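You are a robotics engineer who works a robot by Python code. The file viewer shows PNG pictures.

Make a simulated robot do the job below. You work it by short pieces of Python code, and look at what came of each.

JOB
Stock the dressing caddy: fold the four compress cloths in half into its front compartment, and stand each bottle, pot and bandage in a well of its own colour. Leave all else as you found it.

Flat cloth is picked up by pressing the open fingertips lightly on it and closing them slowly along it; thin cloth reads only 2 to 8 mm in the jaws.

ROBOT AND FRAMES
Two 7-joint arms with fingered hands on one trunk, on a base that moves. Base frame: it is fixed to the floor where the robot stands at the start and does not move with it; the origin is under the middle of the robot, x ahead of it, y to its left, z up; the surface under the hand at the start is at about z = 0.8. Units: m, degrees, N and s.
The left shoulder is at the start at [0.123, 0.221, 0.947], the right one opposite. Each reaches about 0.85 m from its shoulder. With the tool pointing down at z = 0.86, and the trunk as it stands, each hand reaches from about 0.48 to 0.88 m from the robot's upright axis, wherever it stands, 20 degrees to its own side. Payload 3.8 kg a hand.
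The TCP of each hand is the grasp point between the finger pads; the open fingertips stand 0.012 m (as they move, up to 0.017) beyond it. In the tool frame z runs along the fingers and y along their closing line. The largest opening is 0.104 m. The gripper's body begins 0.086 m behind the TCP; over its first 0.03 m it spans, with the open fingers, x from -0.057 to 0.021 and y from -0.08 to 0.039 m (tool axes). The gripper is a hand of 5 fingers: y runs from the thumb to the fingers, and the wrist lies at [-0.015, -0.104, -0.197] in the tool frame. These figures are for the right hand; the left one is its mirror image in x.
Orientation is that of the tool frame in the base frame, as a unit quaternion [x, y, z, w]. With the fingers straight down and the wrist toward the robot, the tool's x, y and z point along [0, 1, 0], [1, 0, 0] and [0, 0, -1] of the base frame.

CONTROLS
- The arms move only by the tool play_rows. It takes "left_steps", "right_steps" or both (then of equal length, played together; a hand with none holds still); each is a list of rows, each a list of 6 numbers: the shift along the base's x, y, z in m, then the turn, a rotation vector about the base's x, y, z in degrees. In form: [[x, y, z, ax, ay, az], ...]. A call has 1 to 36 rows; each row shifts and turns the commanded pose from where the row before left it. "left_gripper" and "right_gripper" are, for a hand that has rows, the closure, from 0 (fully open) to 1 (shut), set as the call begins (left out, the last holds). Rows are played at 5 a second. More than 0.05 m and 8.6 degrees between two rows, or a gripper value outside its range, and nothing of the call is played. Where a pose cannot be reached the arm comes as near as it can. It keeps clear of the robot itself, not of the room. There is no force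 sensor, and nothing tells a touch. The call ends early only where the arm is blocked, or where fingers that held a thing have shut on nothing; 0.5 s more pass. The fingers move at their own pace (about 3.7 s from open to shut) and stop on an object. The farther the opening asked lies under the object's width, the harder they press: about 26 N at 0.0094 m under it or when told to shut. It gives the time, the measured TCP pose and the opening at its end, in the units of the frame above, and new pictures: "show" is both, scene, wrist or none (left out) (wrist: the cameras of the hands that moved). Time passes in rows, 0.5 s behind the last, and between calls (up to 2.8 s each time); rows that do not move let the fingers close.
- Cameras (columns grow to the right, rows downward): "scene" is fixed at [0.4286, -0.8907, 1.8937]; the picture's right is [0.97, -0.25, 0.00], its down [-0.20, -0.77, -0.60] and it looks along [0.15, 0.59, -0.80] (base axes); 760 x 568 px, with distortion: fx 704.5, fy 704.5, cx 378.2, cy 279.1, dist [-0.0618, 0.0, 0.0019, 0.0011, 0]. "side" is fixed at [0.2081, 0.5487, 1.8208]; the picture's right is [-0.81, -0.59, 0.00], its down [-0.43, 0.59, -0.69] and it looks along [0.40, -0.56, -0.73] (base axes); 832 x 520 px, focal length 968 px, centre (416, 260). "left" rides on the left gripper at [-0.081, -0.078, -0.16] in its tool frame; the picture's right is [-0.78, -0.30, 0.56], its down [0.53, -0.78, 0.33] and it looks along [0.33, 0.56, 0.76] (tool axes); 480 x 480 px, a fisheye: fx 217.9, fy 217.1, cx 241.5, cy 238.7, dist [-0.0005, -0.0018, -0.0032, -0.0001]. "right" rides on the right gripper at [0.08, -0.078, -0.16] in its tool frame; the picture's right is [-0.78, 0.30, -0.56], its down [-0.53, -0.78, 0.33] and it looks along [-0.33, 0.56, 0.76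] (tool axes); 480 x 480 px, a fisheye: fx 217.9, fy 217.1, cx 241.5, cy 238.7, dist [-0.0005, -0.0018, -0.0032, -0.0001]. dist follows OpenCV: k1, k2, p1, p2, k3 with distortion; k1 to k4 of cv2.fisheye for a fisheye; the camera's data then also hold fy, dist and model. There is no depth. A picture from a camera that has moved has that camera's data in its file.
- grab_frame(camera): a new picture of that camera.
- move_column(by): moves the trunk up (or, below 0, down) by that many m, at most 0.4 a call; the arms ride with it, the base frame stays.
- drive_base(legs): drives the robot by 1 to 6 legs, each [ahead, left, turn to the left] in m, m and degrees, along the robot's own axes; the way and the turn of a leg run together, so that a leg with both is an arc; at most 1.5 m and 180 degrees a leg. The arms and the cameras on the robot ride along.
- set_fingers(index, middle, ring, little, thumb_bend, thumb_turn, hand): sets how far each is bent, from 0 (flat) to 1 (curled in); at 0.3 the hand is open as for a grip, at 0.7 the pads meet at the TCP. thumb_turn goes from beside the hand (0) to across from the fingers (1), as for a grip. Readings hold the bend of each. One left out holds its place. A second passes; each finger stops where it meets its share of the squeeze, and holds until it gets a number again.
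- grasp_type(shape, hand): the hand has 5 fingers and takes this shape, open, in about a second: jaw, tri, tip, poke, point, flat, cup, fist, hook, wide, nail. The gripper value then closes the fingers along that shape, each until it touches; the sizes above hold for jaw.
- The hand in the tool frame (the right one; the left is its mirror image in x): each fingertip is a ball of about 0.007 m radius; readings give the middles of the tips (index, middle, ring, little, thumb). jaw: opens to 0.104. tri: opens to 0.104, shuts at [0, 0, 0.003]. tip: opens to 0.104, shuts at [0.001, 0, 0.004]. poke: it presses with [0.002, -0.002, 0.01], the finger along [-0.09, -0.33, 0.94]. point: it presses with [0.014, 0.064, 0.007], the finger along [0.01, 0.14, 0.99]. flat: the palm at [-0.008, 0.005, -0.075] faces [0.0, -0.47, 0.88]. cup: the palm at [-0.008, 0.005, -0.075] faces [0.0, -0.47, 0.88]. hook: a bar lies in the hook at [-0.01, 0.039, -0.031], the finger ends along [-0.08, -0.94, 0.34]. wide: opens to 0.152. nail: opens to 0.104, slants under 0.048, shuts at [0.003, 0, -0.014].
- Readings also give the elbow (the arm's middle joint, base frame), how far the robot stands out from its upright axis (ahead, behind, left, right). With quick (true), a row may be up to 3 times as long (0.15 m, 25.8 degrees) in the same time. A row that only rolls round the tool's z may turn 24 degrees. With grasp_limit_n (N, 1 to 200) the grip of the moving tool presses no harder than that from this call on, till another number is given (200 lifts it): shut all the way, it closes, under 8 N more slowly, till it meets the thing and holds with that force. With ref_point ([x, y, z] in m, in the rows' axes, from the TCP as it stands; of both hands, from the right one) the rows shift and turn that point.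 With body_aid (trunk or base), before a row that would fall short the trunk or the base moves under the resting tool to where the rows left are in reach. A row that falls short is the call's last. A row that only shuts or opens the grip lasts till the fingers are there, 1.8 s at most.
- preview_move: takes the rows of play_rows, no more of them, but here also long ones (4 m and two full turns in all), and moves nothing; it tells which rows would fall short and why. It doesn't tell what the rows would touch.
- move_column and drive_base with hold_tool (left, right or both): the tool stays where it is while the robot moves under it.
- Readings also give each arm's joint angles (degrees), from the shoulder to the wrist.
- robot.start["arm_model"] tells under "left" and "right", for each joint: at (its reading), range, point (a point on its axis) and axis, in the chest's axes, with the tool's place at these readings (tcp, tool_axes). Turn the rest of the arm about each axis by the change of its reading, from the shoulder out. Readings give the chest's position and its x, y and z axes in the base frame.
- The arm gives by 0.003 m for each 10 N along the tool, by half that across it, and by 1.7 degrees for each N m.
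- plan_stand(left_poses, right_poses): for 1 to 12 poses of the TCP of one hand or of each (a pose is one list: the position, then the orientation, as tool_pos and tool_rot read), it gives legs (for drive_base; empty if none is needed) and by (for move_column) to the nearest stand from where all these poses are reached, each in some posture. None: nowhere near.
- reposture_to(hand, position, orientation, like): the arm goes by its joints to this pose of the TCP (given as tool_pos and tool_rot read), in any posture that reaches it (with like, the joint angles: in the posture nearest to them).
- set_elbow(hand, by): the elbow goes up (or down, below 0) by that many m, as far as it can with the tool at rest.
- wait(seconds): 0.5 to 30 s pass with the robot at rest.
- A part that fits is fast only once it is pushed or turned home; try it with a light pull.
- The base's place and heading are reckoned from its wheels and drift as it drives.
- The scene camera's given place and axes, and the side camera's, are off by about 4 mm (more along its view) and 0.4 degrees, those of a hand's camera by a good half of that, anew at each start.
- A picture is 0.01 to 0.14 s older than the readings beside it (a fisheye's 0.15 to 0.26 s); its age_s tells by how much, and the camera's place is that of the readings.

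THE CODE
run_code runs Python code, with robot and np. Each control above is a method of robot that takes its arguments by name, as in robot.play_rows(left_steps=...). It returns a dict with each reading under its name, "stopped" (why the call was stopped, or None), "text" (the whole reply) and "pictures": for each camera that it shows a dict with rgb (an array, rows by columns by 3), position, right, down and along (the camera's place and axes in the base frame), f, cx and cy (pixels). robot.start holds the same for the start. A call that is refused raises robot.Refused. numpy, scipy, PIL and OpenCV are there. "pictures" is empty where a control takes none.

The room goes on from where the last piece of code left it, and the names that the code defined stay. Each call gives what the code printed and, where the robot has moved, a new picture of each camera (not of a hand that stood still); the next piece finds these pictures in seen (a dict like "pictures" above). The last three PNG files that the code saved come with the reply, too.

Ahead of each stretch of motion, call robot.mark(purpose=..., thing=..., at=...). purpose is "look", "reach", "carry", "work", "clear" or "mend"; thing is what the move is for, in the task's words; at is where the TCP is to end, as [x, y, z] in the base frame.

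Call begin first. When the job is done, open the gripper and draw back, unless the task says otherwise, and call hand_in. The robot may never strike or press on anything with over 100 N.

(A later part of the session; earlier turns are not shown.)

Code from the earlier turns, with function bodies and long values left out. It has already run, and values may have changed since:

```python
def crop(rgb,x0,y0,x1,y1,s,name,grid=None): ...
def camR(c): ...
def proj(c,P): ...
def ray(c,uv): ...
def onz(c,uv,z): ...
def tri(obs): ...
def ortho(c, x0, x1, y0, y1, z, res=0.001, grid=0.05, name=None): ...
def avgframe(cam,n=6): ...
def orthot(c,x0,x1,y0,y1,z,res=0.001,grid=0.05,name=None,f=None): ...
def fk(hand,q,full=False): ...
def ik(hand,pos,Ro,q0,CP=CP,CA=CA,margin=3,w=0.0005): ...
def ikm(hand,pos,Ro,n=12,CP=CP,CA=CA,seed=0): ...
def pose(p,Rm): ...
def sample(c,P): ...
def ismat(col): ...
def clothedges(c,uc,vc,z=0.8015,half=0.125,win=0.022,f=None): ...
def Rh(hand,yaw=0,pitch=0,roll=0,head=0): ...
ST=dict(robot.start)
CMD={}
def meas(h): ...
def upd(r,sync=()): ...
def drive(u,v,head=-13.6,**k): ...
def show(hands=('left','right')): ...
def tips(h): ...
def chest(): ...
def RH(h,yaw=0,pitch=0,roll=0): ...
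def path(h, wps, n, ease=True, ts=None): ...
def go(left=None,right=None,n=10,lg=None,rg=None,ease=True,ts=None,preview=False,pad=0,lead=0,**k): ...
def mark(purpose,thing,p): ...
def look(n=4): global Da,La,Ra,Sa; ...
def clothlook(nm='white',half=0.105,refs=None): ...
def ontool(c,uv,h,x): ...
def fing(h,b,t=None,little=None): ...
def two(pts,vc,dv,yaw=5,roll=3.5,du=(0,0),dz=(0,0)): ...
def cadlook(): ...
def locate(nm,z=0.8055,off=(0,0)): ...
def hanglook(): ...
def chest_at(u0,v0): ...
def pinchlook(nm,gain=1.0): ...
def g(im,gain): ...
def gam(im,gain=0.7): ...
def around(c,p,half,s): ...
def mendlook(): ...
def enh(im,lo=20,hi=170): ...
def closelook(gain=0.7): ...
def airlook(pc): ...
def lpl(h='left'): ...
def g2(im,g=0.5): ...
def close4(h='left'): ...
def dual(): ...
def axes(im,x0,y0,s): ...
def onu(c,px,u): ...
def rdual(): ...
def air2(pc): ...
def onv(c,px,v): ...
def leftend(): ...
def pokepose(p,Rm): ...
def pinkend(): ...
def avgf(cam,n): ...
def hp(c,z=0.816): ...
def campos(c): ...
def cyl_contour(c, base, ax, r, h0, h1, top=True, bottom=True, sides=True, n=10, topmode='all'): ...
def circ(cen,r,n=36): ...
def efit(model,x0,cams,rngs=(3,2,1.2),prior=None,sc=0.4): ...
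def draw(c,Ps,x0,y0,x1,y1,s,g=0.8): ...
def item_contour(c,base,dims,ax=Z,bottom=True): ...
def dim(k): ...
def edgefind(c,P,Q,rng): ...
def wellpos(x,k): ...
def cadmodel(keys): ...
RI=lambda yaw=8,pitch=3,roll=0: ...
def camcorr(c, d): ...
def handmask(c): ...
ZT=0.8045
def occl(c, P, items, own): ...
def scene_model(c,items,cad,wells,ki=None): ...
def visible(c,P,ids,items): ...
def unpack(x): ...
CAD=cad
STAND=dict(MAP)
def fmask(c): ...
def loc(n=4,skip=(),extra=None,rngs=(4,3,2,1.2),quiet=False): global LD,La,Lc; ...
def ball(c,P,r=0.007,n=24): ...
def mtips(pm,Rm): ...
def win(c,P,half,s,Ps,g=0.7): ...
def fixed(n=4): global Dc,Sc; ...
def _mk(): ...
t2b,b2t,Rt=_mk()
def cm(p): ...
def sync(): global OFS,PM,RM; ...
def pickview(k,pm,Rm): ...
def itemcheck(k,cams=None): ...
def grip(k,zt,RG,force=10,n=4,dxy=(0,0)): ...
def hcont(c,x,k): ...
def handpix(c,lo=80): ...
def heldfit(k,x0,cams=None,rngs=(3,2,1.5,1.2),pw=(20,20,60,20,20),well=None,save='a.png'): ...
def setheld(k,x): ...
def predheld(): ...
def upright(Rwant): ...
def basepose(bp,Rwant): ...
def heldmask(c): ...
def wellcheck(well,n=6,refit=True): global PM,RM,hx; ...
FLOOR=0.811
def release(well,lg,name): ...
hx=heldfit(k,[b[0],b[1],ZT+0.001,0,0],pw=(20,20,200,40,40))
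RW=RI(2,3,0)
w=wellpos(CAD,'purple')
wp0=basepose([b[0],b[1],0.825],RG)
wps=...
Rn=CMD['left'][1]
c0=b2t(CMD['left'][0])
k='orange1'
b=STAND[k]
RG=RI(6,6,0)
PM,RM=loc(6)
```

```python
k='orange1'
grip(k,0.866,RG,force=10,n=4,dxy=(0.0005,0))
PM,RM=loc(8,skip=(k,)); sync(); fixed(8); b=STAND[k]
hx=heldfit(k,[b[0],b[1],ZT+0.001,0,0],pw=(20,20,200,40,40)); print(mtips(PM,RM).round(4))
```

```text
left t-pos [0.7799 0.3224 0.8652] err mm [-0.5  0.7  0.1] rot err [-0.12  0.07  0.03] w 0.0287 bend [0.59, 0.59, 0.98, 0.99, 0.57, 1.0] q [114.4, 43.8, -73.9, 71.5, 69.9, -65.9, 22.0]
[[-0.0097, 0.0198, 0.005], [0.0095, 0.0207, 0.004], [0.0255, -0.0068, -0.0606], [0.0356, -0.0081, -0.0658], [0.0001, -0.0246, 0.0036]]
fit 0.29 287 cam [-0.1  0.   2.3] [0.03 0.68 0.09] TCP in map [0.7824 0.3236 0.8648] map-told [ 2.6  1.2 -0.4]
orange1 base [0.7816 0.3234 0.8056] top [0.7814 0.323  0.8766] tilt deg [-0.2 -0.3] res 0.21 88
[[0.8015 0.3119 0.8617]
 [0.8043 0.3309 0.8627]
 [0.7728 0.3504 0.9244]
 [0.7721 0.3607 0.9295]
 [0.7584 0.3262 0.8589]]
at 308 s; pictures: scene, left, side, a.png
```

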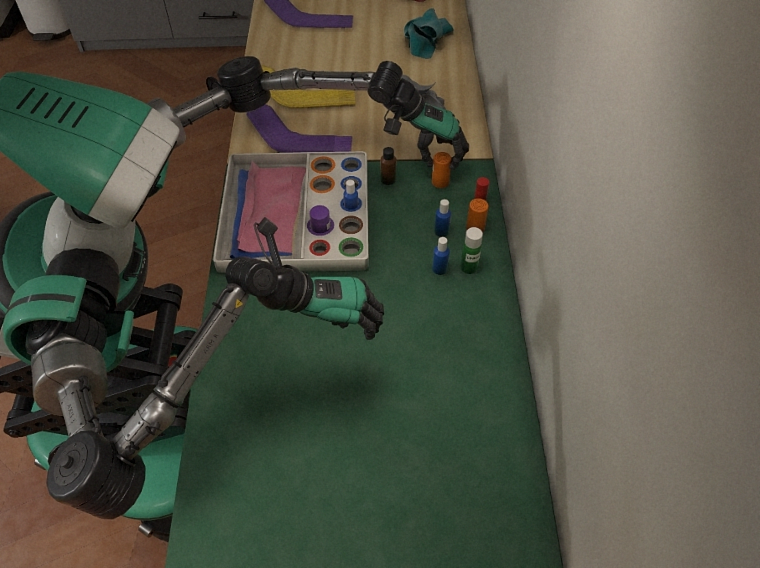

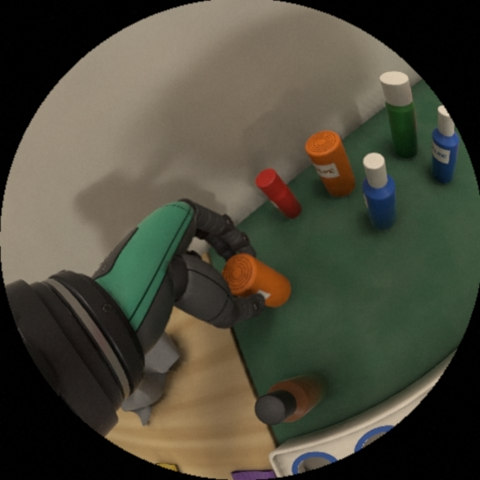

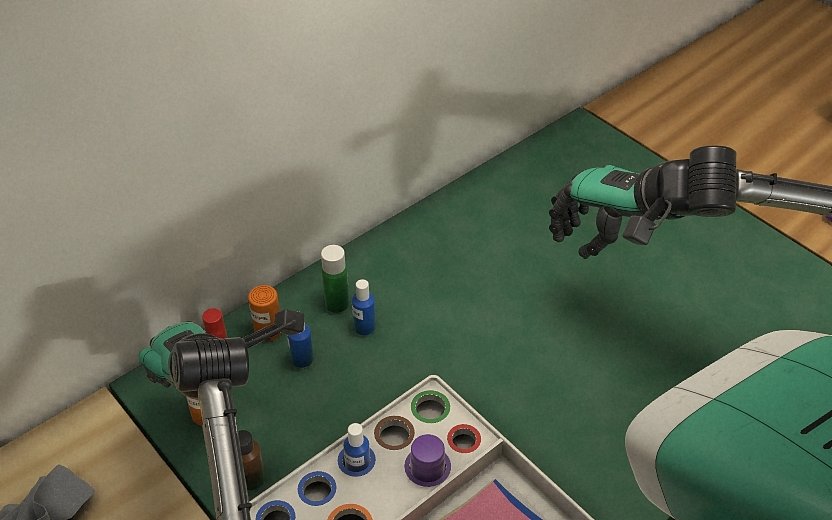

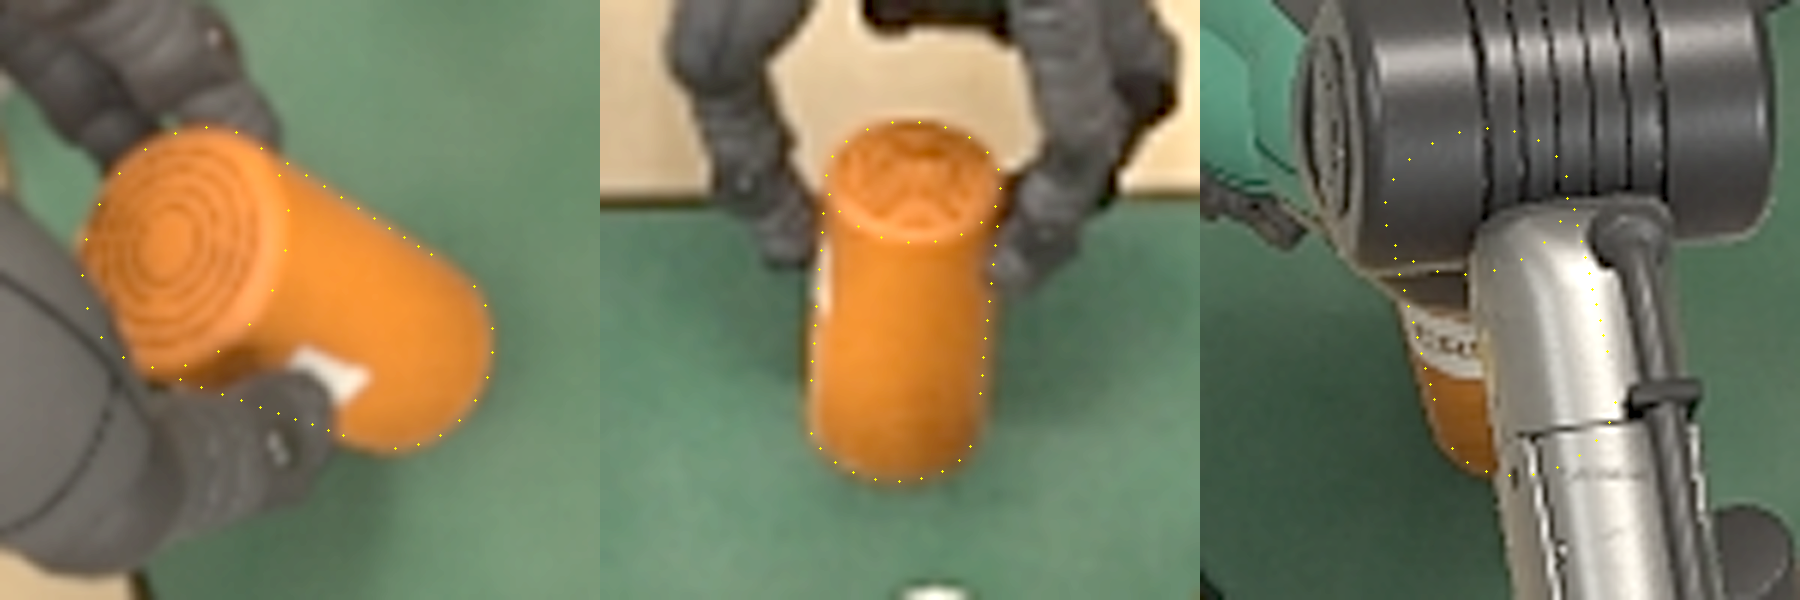

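```python
setheld(k,hx); HM=heldmask(Lc); del STAND[k]
RW=RI(4,6,0); w=wellpos(CAD,'orangeA'); b=hx[:3]
wp0=basepose([b[0]-0.001,b[1],0.826],RG)
OFS=np.array([0.002,0.0015,0.003])
wps=[wp0,basepose([0.745,0.305,0.872],RG),basepose([0.67,0.290,0.893],RW),basepose([0.585,0.291,0.884],RW),basepose([w[0]+0.006,w[1],0.864],RW),basepose([w[0],w[1],0.8425],RW)]
mark('carry','orange bandage',basepose([w[0],w[1],FLOOR],RW)[0])
go(left=wps,n=19); show(('left',))
wellcheck('orangeA',n=10,refit=False)
```

```text
left t-pos [0.5261 0.292  0.8985] err mm [-0.5  0.3 -0.1] rot err [ 0.22 -0.03  0.  ] w 0.029 bend [0.6, 0.6, 1.0, 1.0, 0.58, 1.0] q [119.9, 77.9, -69.2, 133.0, 76.5, -81.6, 51.2]
fit 0.15 428 cam [-1.3  0.5  5.6] [-0.07  0.73 -0.01] TCP in map [0.5274 0.2934 0.9011] map-told [1.3 1.4 2.6]
orange1 base [0.5275 0.2935 0.8411] top [0.5265 0.2938 0.9121] tilt deg [-0.8  0.3] res 0.27 85
  vs carried pose mm [ 1.1  0.4 -0.9] deg [-0.7  0.5] | base-well mm [-0.   0.9  4. ]
at 312 s; pictures: scene, left, side, a.png
```

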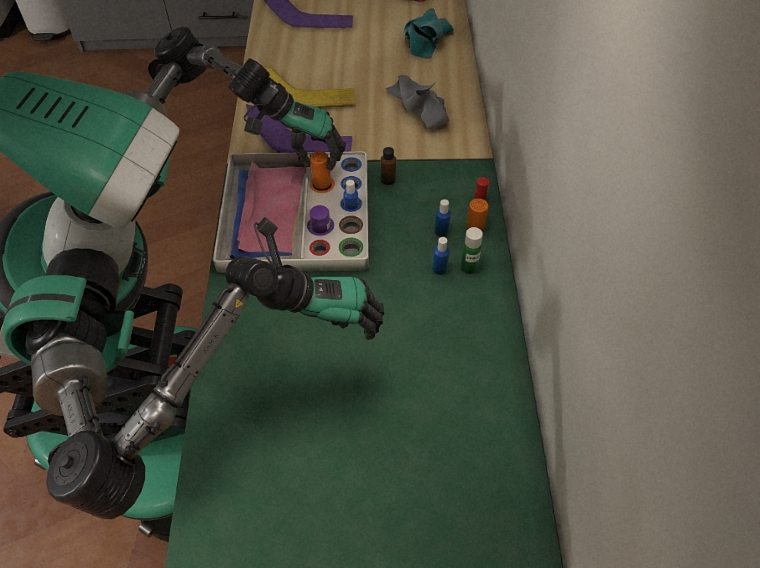

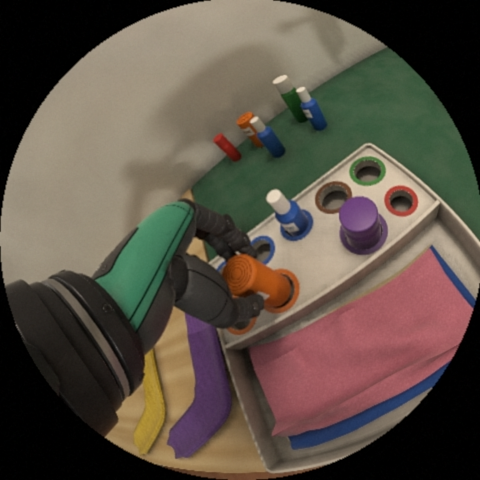

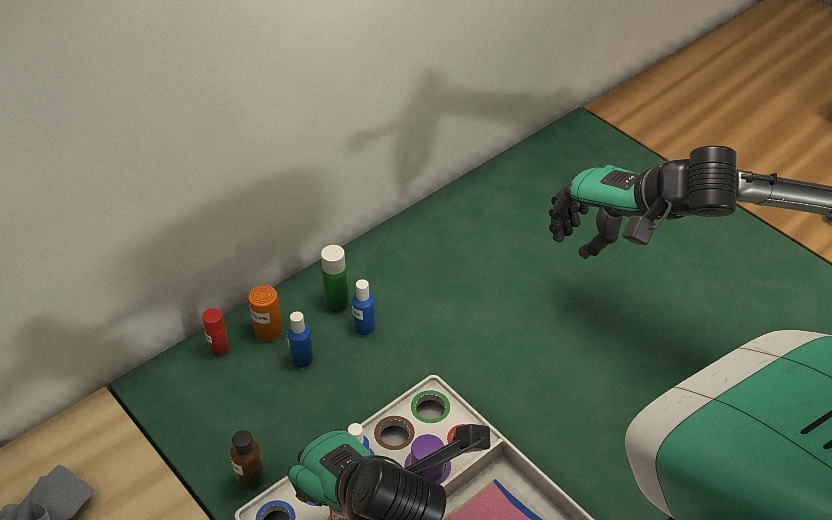

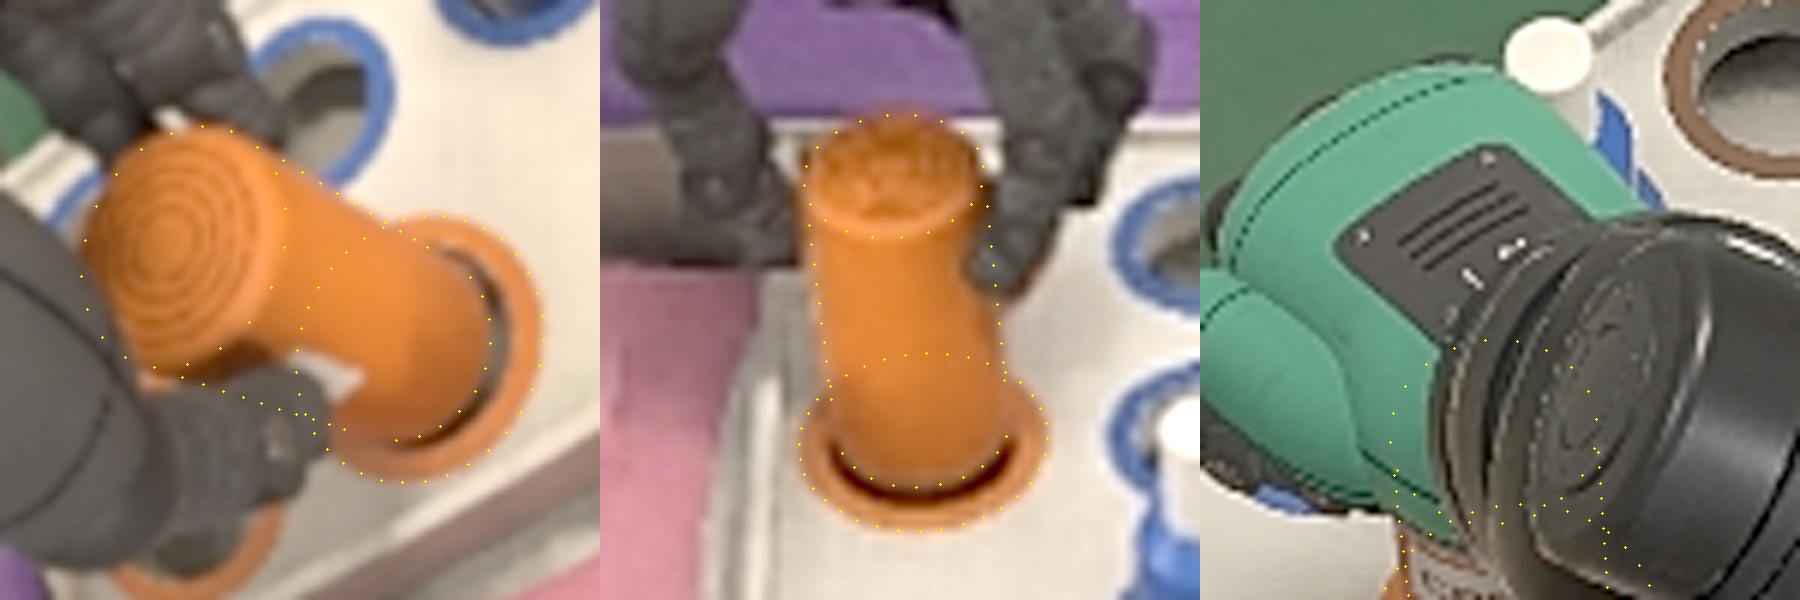

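```python
def grip(k,zt,RG,force=10,n=4,dxy=(0,0),lg=None):
    b=STAND[k]; p=[b[0]+dxy[0],b[1]+dxy[1],zt]
    cur=b2t(CMD['left'][0])+OFS
    go(left=[(cm([p[0],p[1],cur[2]-0.35*(cur[2]-zt)]),RG),(cm(p),RG)],n=n,lg=lg)
    r=robot.play_rows(left_steps=[[0.]*6],left_gripper=1.0,grasp_limit_n=force); upd(r)
    show(('left',)); print(ST['left_fingertips'])
def insert(du,dv,dz,n=6):
    c0=b2t(CMD['left'][0]); Rn=CMD['left'][1]
    go(left=[(c0+[du,dv,-0.003],Rn),(c0+[du,dv,-dz],Rn)] if np.hypot(du,dv)>0.0011 else [(c0+[du,dv,-dz],Rn)],n=n); show(('left',))
insert(0.0002,-0.0008,0.0303)
wellcheck('orangeA',n=6,refit=False)
```

```text
left t-pos [0.5271 0.2908 0.8708] err mm [ 0.3 -0.1  2.5] rot err [ 0.16 -0.28 -0.  ] w 0.0281 bend [0.6, 0.59, 1.0, 1.0, 0.57, 1.0] q [116.3, 79.6, -71.0, 135.3, 72.4, -78.0, 52.7]
fit 0.17 417 cam [-1.2  1.2  6. ] [-0.08  0.9   0.02] TCP in map [0.528  0.2929 0.8735] map-told [0.9 2.1 2.7]
orange1 base [0.5262 0.2921 0.8133] top [0.527  0.2924 0.8843] tilt deg [0.7 0.2] res 0.36 64
  vs carried pose mm [-0.9 -0.3 -1.1] deg [0.8 0.4] | base-well mm [ -1.3  -0.5 -23.9]
at 314 s; pictures: scene, left, side, a.png
```

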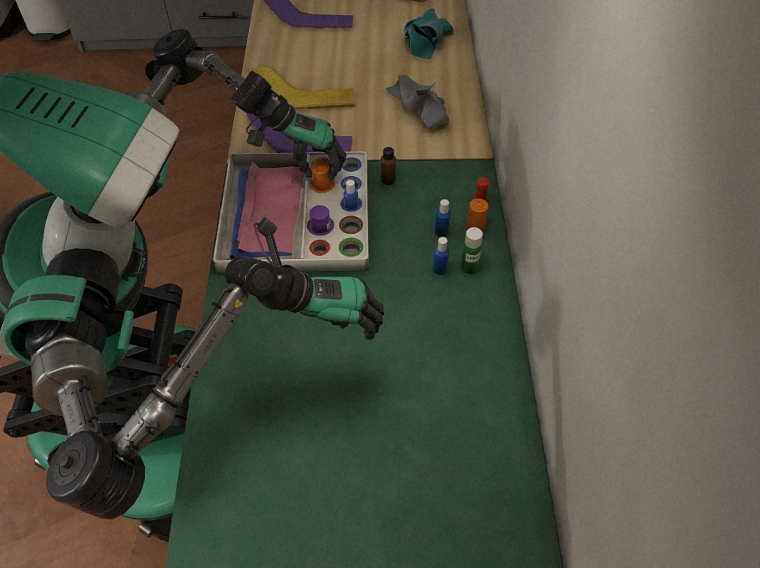

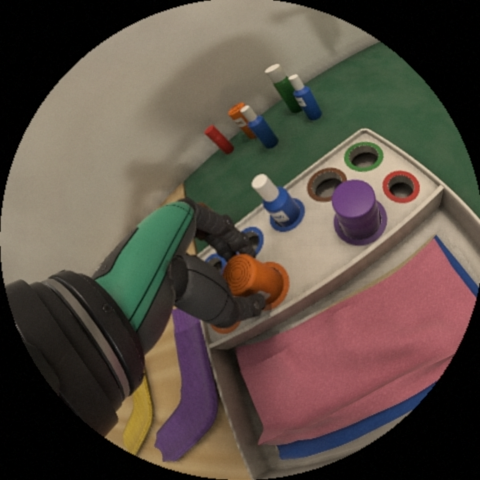

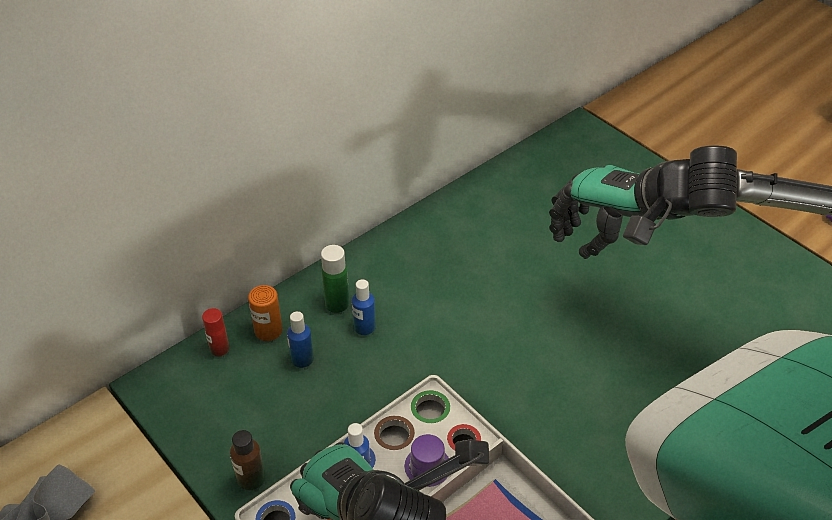

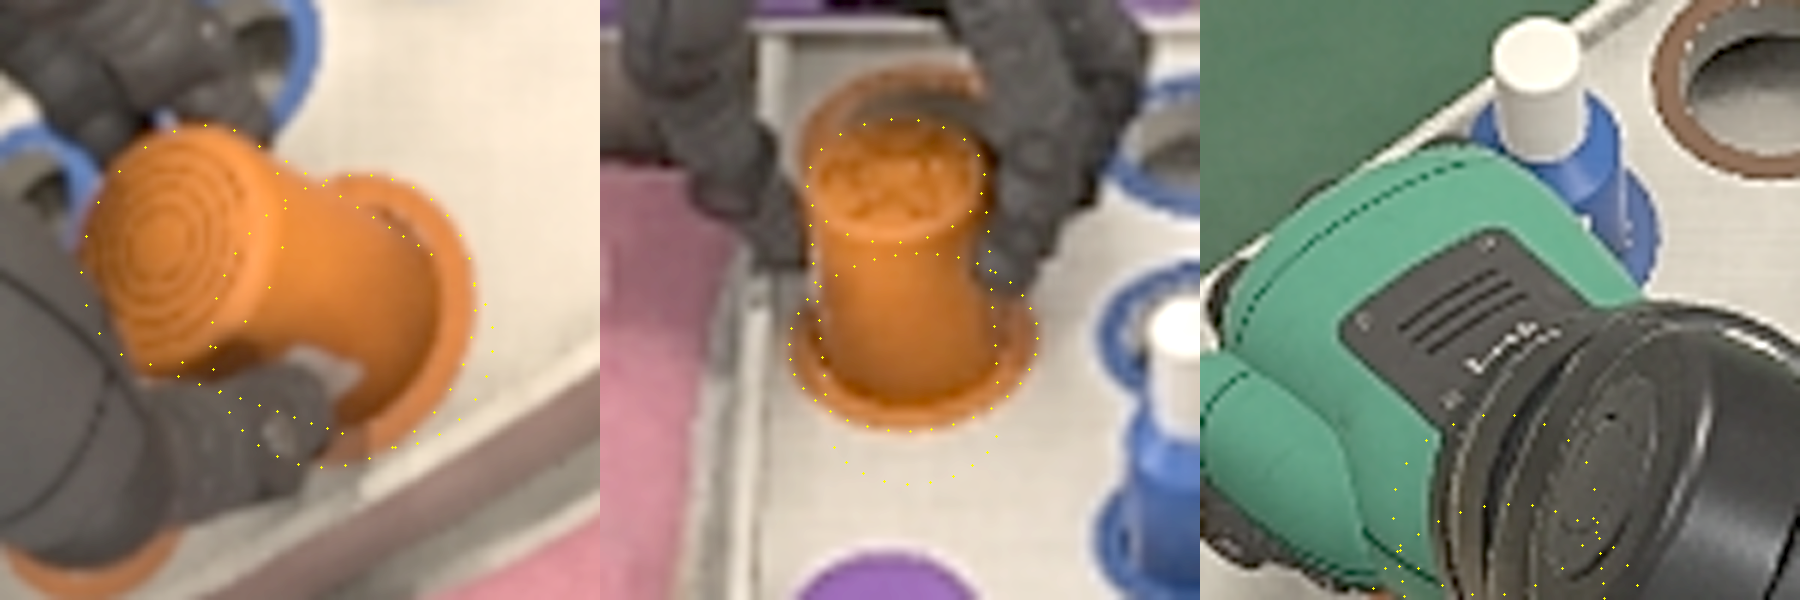

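```python
FLOOR=0.812
release('orangeA',0.52,'orange bandage')
c0=b2t(CMD['left'][0]); Rn=CMD['left'][1]
k='blue2'; b=STAND[k]; RG=RI(8,3,0)
OFS=np.array([0.001,0.0015,0.0015])
mark('reach','blue bottle',cm([b[0],b[1],0.886]))
go(left=[(c0+[0,0,0.03],Rn),(c0+[0.022,-0.008,0.060],Rn),(cm([0.66,0.232,0.94]),RG),(cm([b[0]-0.018,b[1]+0.008,0.926]),RG),(cm([b[0],b[1],0.912]),RG)],n=17)
show(('left',)); PM,RM=loc(6); sync(); pickview(k,PM,RM); itemcheck(k); itemcheck('orange1'); print(mtips(PM,RM).round(4))
```

```text
released w 0.0502
left t-pos [0.7725 0.1794 0.9099] err mm [-0.  -0.3 -0.6] rot err [-0.01  0.11 -0.1 ] w 0.0502 bend [0.5, 0.5, 0.95, 0.96, 0.5, 1.0] q [120.8, 25.8, -75.2, 65.3, 68.4, -74.8, 31.0]
fit 0.16 356 cam [-0.8  0.2  4.2] [0.13 0.58 0.14] TCP in map [0.7745 0.181  0.9114] map-told [2.  1.6 1.5]
  blue2 left [ 0.  -0.1] 0.27 47 |  blue2 scene [-0.  -0.2] 0.15 56 |  blue2 side [ 0.4 -0.4] 0.36 49 |
  orange1 left [0. 0.] 0.0 2 |  orange1 scene [0.3 1. ] 0.22 41 |  orange1 side [0.1 0. ] 0.21 22 |
[[0.8046 0.1681 0.9076]
 [0.8073 0.1847 0.9088]
 [0.769  0.207  0.9666]
 [0.7694 0.2193 0.9735]
 [0.7408 0.1862 0.907 ]]
at 319 s; pictures: scene, left, side, a.png
```

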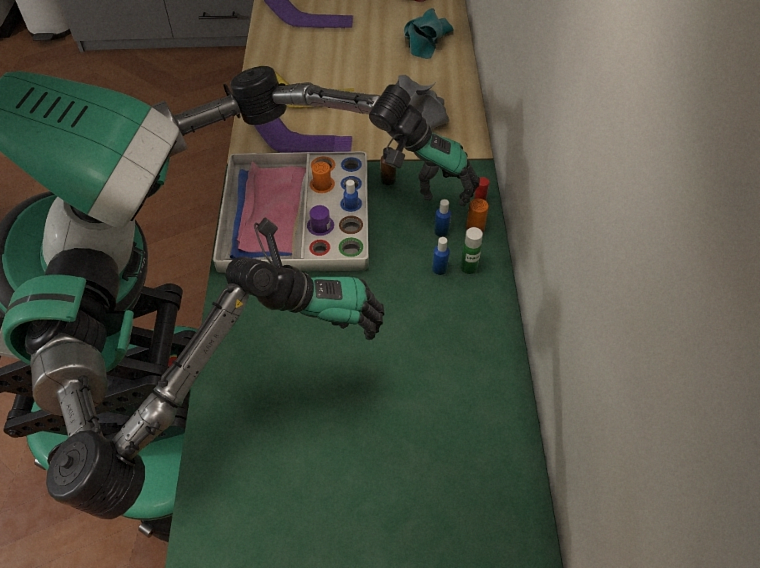

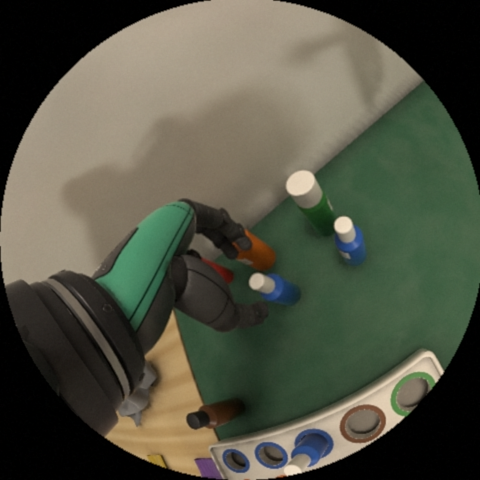

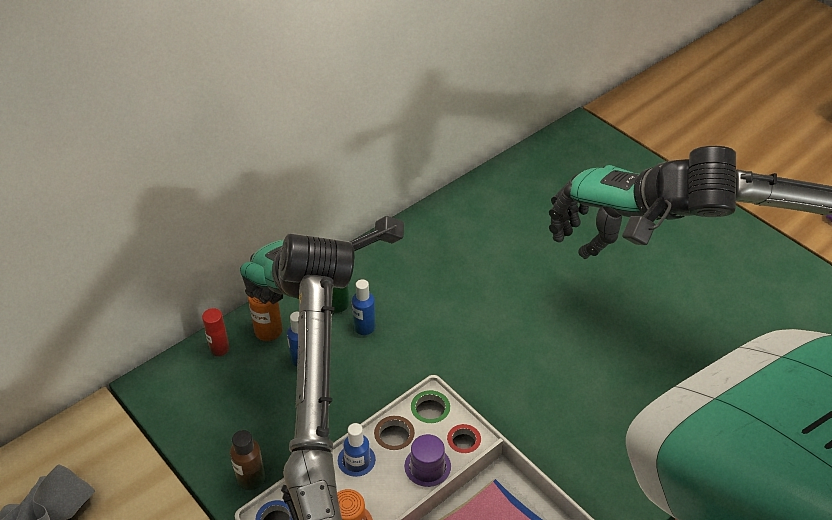

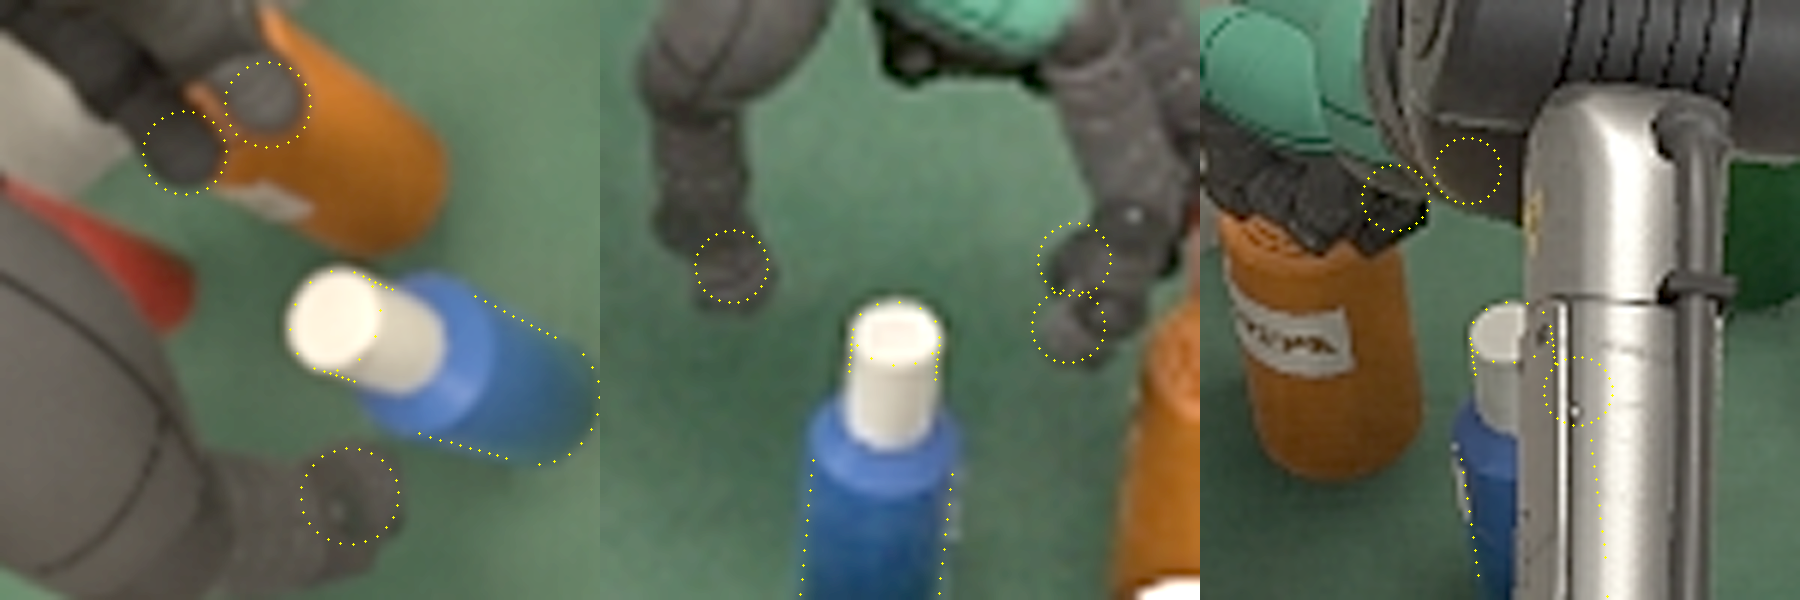

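```python
k='blue2'
grip(k,0.886,RG,force=10,n=4,dxy=(0.001,0.0003),lg=0.70)
PM,RM=loc(8,skip=(k,)); sync(); fixed(8); b=STAND[k]
hx=heldfit(k,[b[0],b[1],ZT+0.001,0,0],pw=(20,20,200,40,40)); print(mtips(PM,RM).round(4))
```

```text
left t-pos [0.773  0.1801 0.8844] err mm [ 0.5  0.  -0.7] rot err [-0.01  0.11 -0.1 ] w 0.0087 bend [0.68, 0.67, 0.99, 1.0, 0.66, 1.0] q [119.8, 27.5, -77.8, 67.9, 68.5, -72.1, 32.9]
[[-0.009, 0.0089, 0.0045], [0.0078, 0.0117, 0.0031], [0.0234, -0.0072, -0.0609], [0.036, -0.0079, -0.0676], [-0.0004, -0.0134, 0.0028]]
fit 0.16 250 cam [-1.  -0.7  2.6] [0.2  0.5  0.11] TCP in map [0.775  0.1809 0.8846] map-told [2.  0.8 0.2]
blue2 base [0.7741 0.182  0.8061] top [0.7755 0.1806 0.8941] tilt deg [ 0.9 -0.9] res 0.28 83
[[0.7828 0.1707 0.8804]
 [0.7878 0.187  0.882 ]
 [0.7686 0.2053 0.9452]
 [0.7694 0.2179 0.9518]
 [0.7618 0.1823 0.8812]]
at 322 s; pictures: scene, left, side, a.png
```

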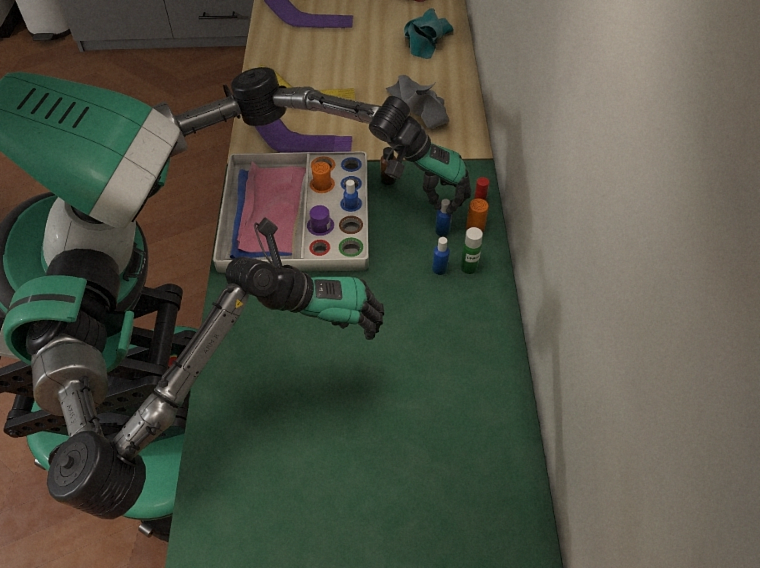

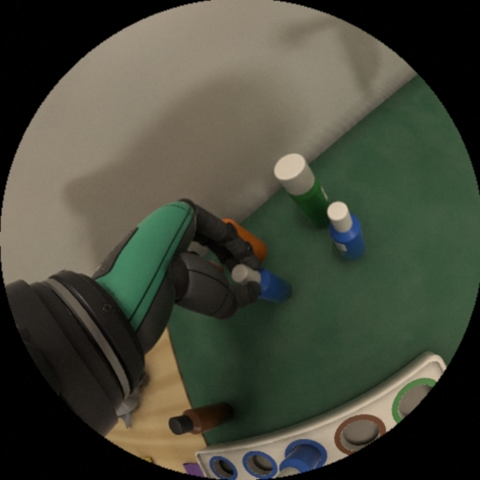

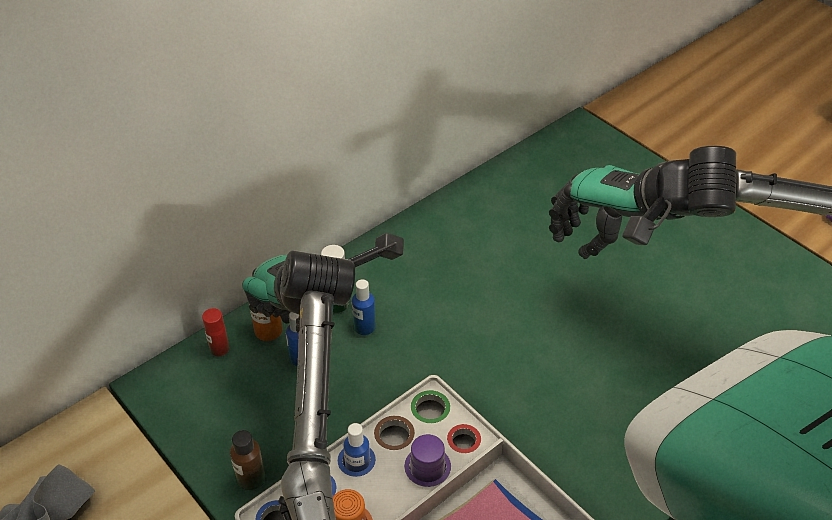

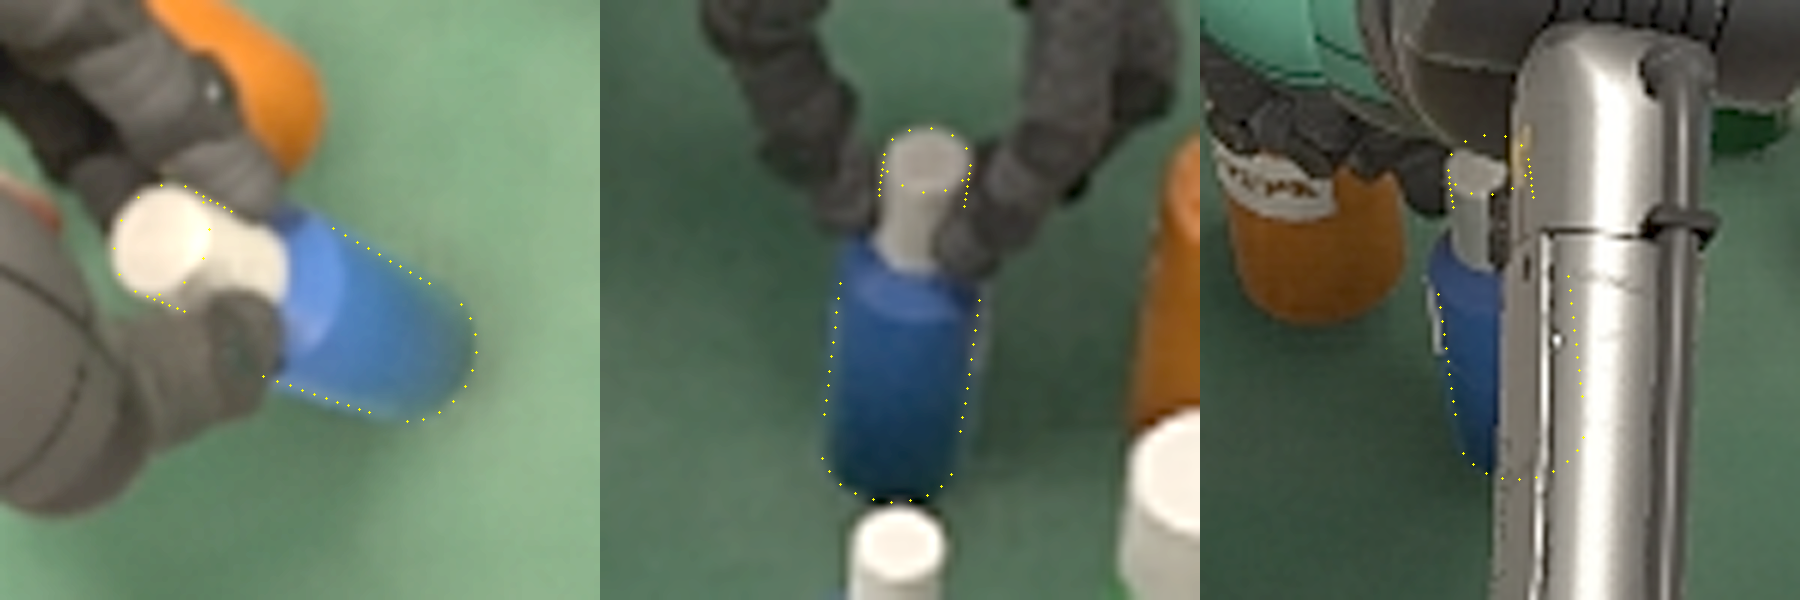

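```python
hx2=hx.copy(); hx2[3:]*=0.5
setheld(k,hx2); HM=heldmask(Lc); del STAND[k]
RW=RI(6,3,0); w=wellpos(CAD,'blueB'); b=hx[:3]
wp0=basepose([b[0]-0.002,b[1]+0.001,0.826],RG)
OFS=np.array([0.002,0.0015,0.003])
wps=[wp0,basepose([0.74,0.207,0.860],RG),basepose([0.655,0.270,0.872],RW),basepose([w[0]+0.007,w[1]-0.002,0.863],RW),basepose([w[0],w[1],0.8435],RW)]
mark('carry','blue bottle',basepose([w[0],w[1],FLOOR],RW)[0])
go(left=wps,n=17); show(('left',))
wellcheck('blueB',n=10,refit=False)
```

```text
left t-pos [0.5866 0.2902 0.9187] err mm [-0.5 -0.3 -0.3] rot err [ 0.05 -0.02 -0.13] w 0.0093 bend [0.68, 0.67, 1.0, 1.0, 0.65, 1.0] q [120.4, 66.9, -69.8, 116.8, 77.1, -82.7, 43.2]
fit 0.15 463 cam [ 1.3  0.7 10.2] [0.03 0.61 0.06] TCP in map [0.5907 0.292  0.9261] map-told [4.1 1.8 7.4]
blue2 base [0.5897 0.2919 0.8478] top [0.5893 0.2921 0.9358] tilt deg [-0.3  0.1] res 0.26 69
  vs carried pose mm [-0.7 -0.4  0.2] deg [-0.3 -0. ] | base-well mm [ 1.  -0.5 10.7]
at 326 s; pictures: scene, left, side, a.png
```

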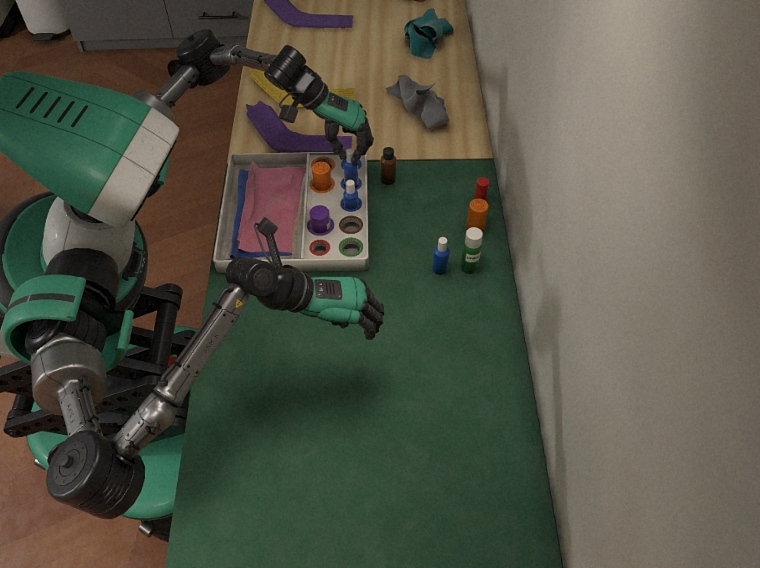

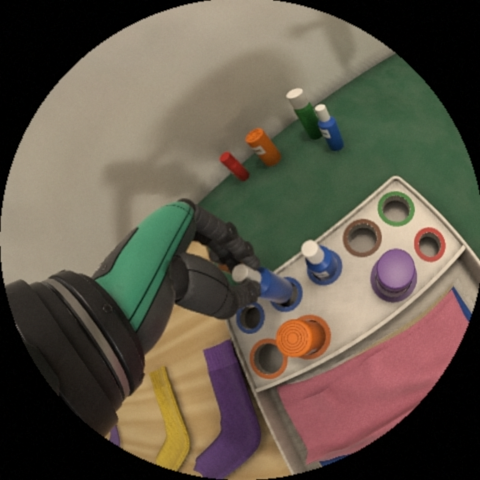

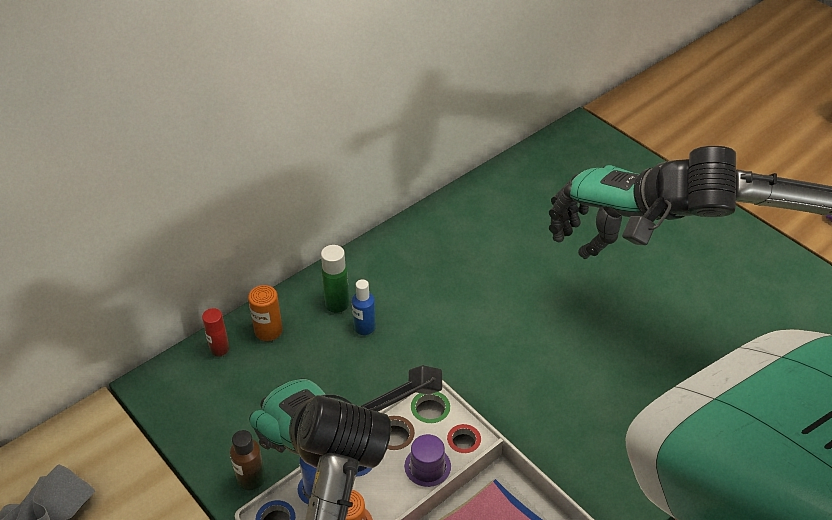

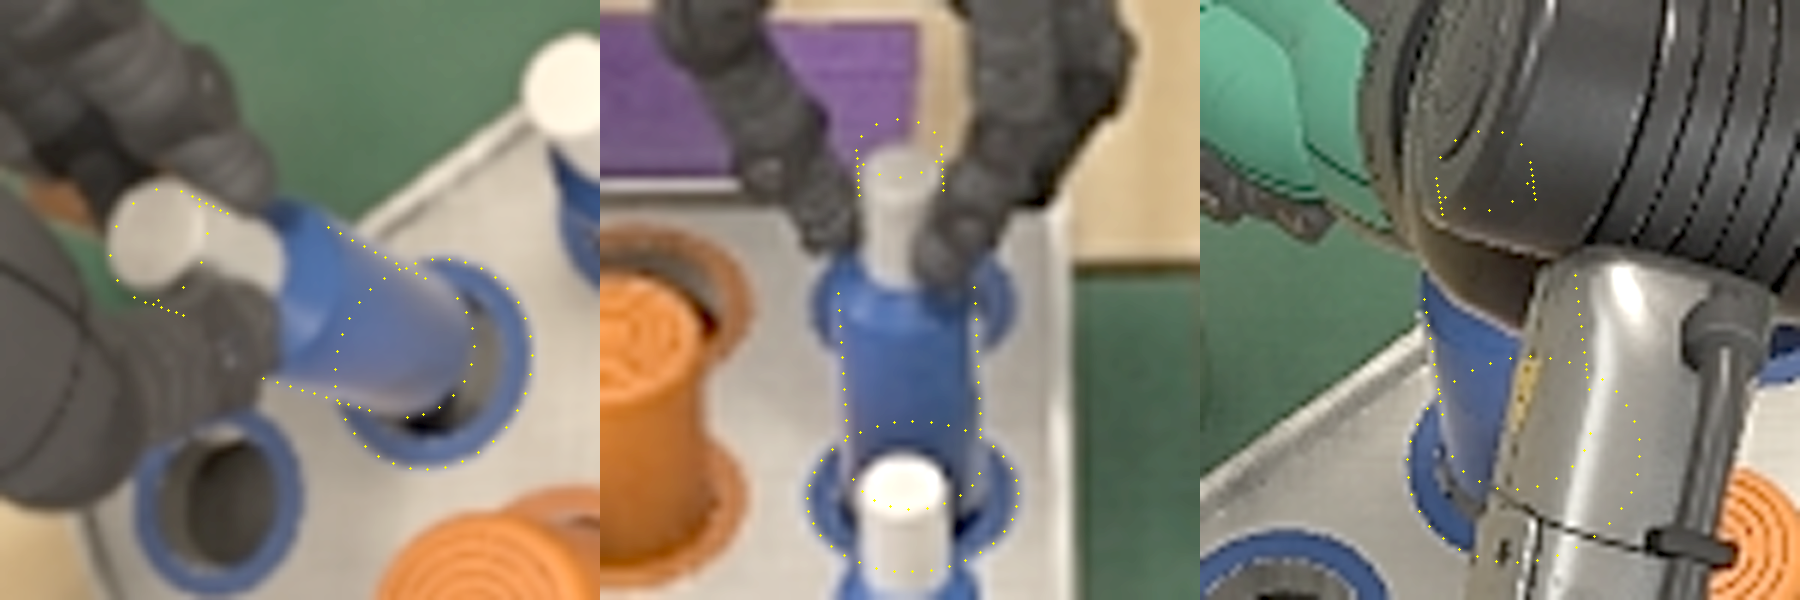

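```python
wellcheck('blueB',n=10,refit=False)
```

```text
fit 0.14 465 cam [ 1.4  0.7 10.1] [0.03 0.62 0.07] TCP in map [0.5907 0.292  0.9261] map-told [4.1 1.8 7.4]
blue2 base [0.5895 0.292  0.8486] top [0.5896 0.2915 0.9366] tilt deg [ 0.1 -0.3] res 0.3 71
  vs carried pose mm [-0.9 -0.3  1. ] deg [ 0.1 -0.4] | base-well mm [ 0.7 -0.4 11.4]
at 326 s; pictures: a.png
```

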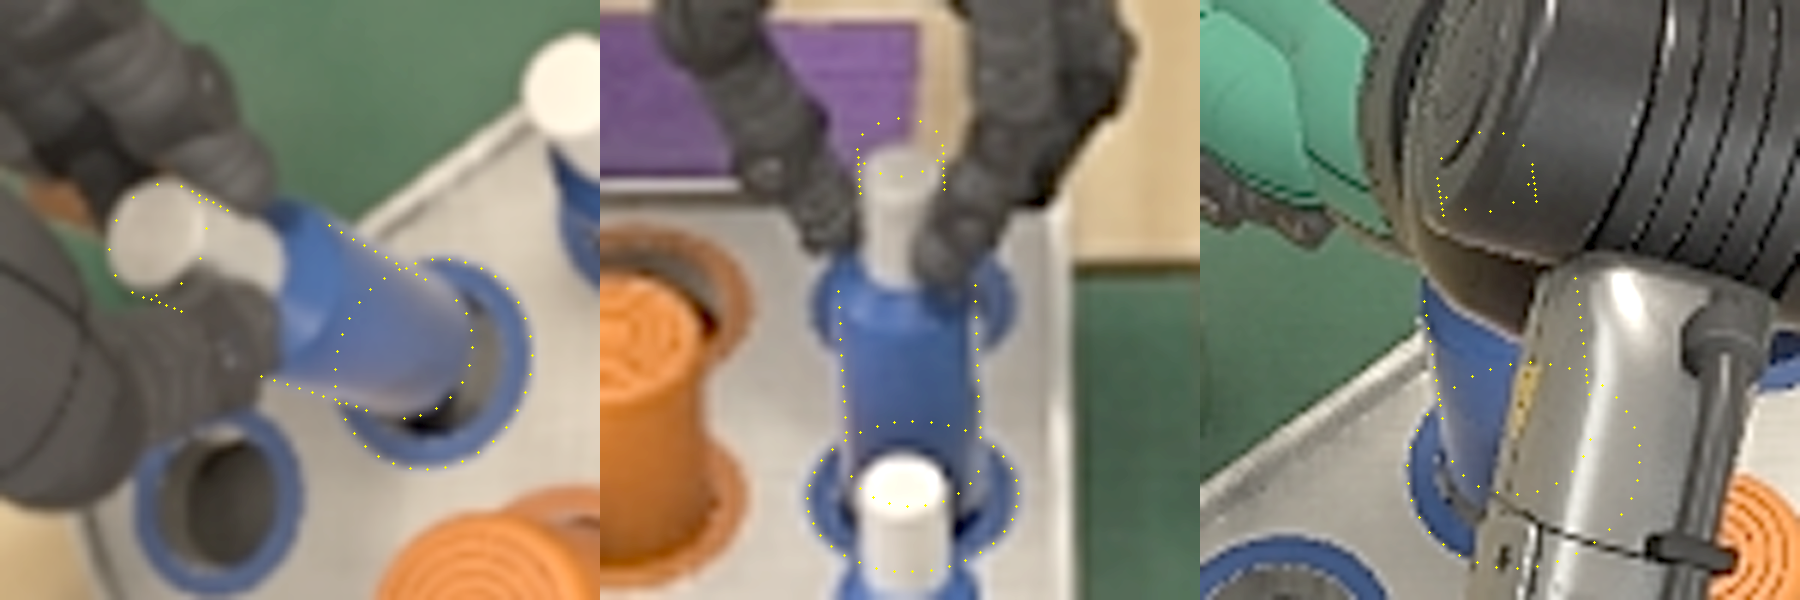

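```python
upd(robot.wait(seconds=0.5)); show(('left',)); wellcheck('blueB',n=10,refit=False)
```

```text
left t-pos [0.5869 0.2902 0.9191] err mm [-0.2 -0.2  0.1] rot err [ 0.05 -0.02 -0.13] w 0.0093 bend [0.68, 0.67, 1.0, 1.0, 0.65, 1.0] q [120.4, 66.9, -69.8, 116.7, 77.1, -82.8, 43.1]
fit 0.12 464 cam [-0.6  0.5  3.7] [-0.06  0.71  0.05] TCP in map [0.5888 0.2916 0.9197] map-told [1.9 1.4 0.6]
blue2 base [0.5898 0.2917 0.8402] top [0.5893 0.2921 0.9282] tilt deg [-0.3  0.3] res 0.3 74
  vs carried pose mm [ 1.4 -0.1 -1. ] deg [-0.4  0.1] | base-well mm [ 1.  -0.7  3.1]
at 327 s; pictures: scene, side, a.png
```

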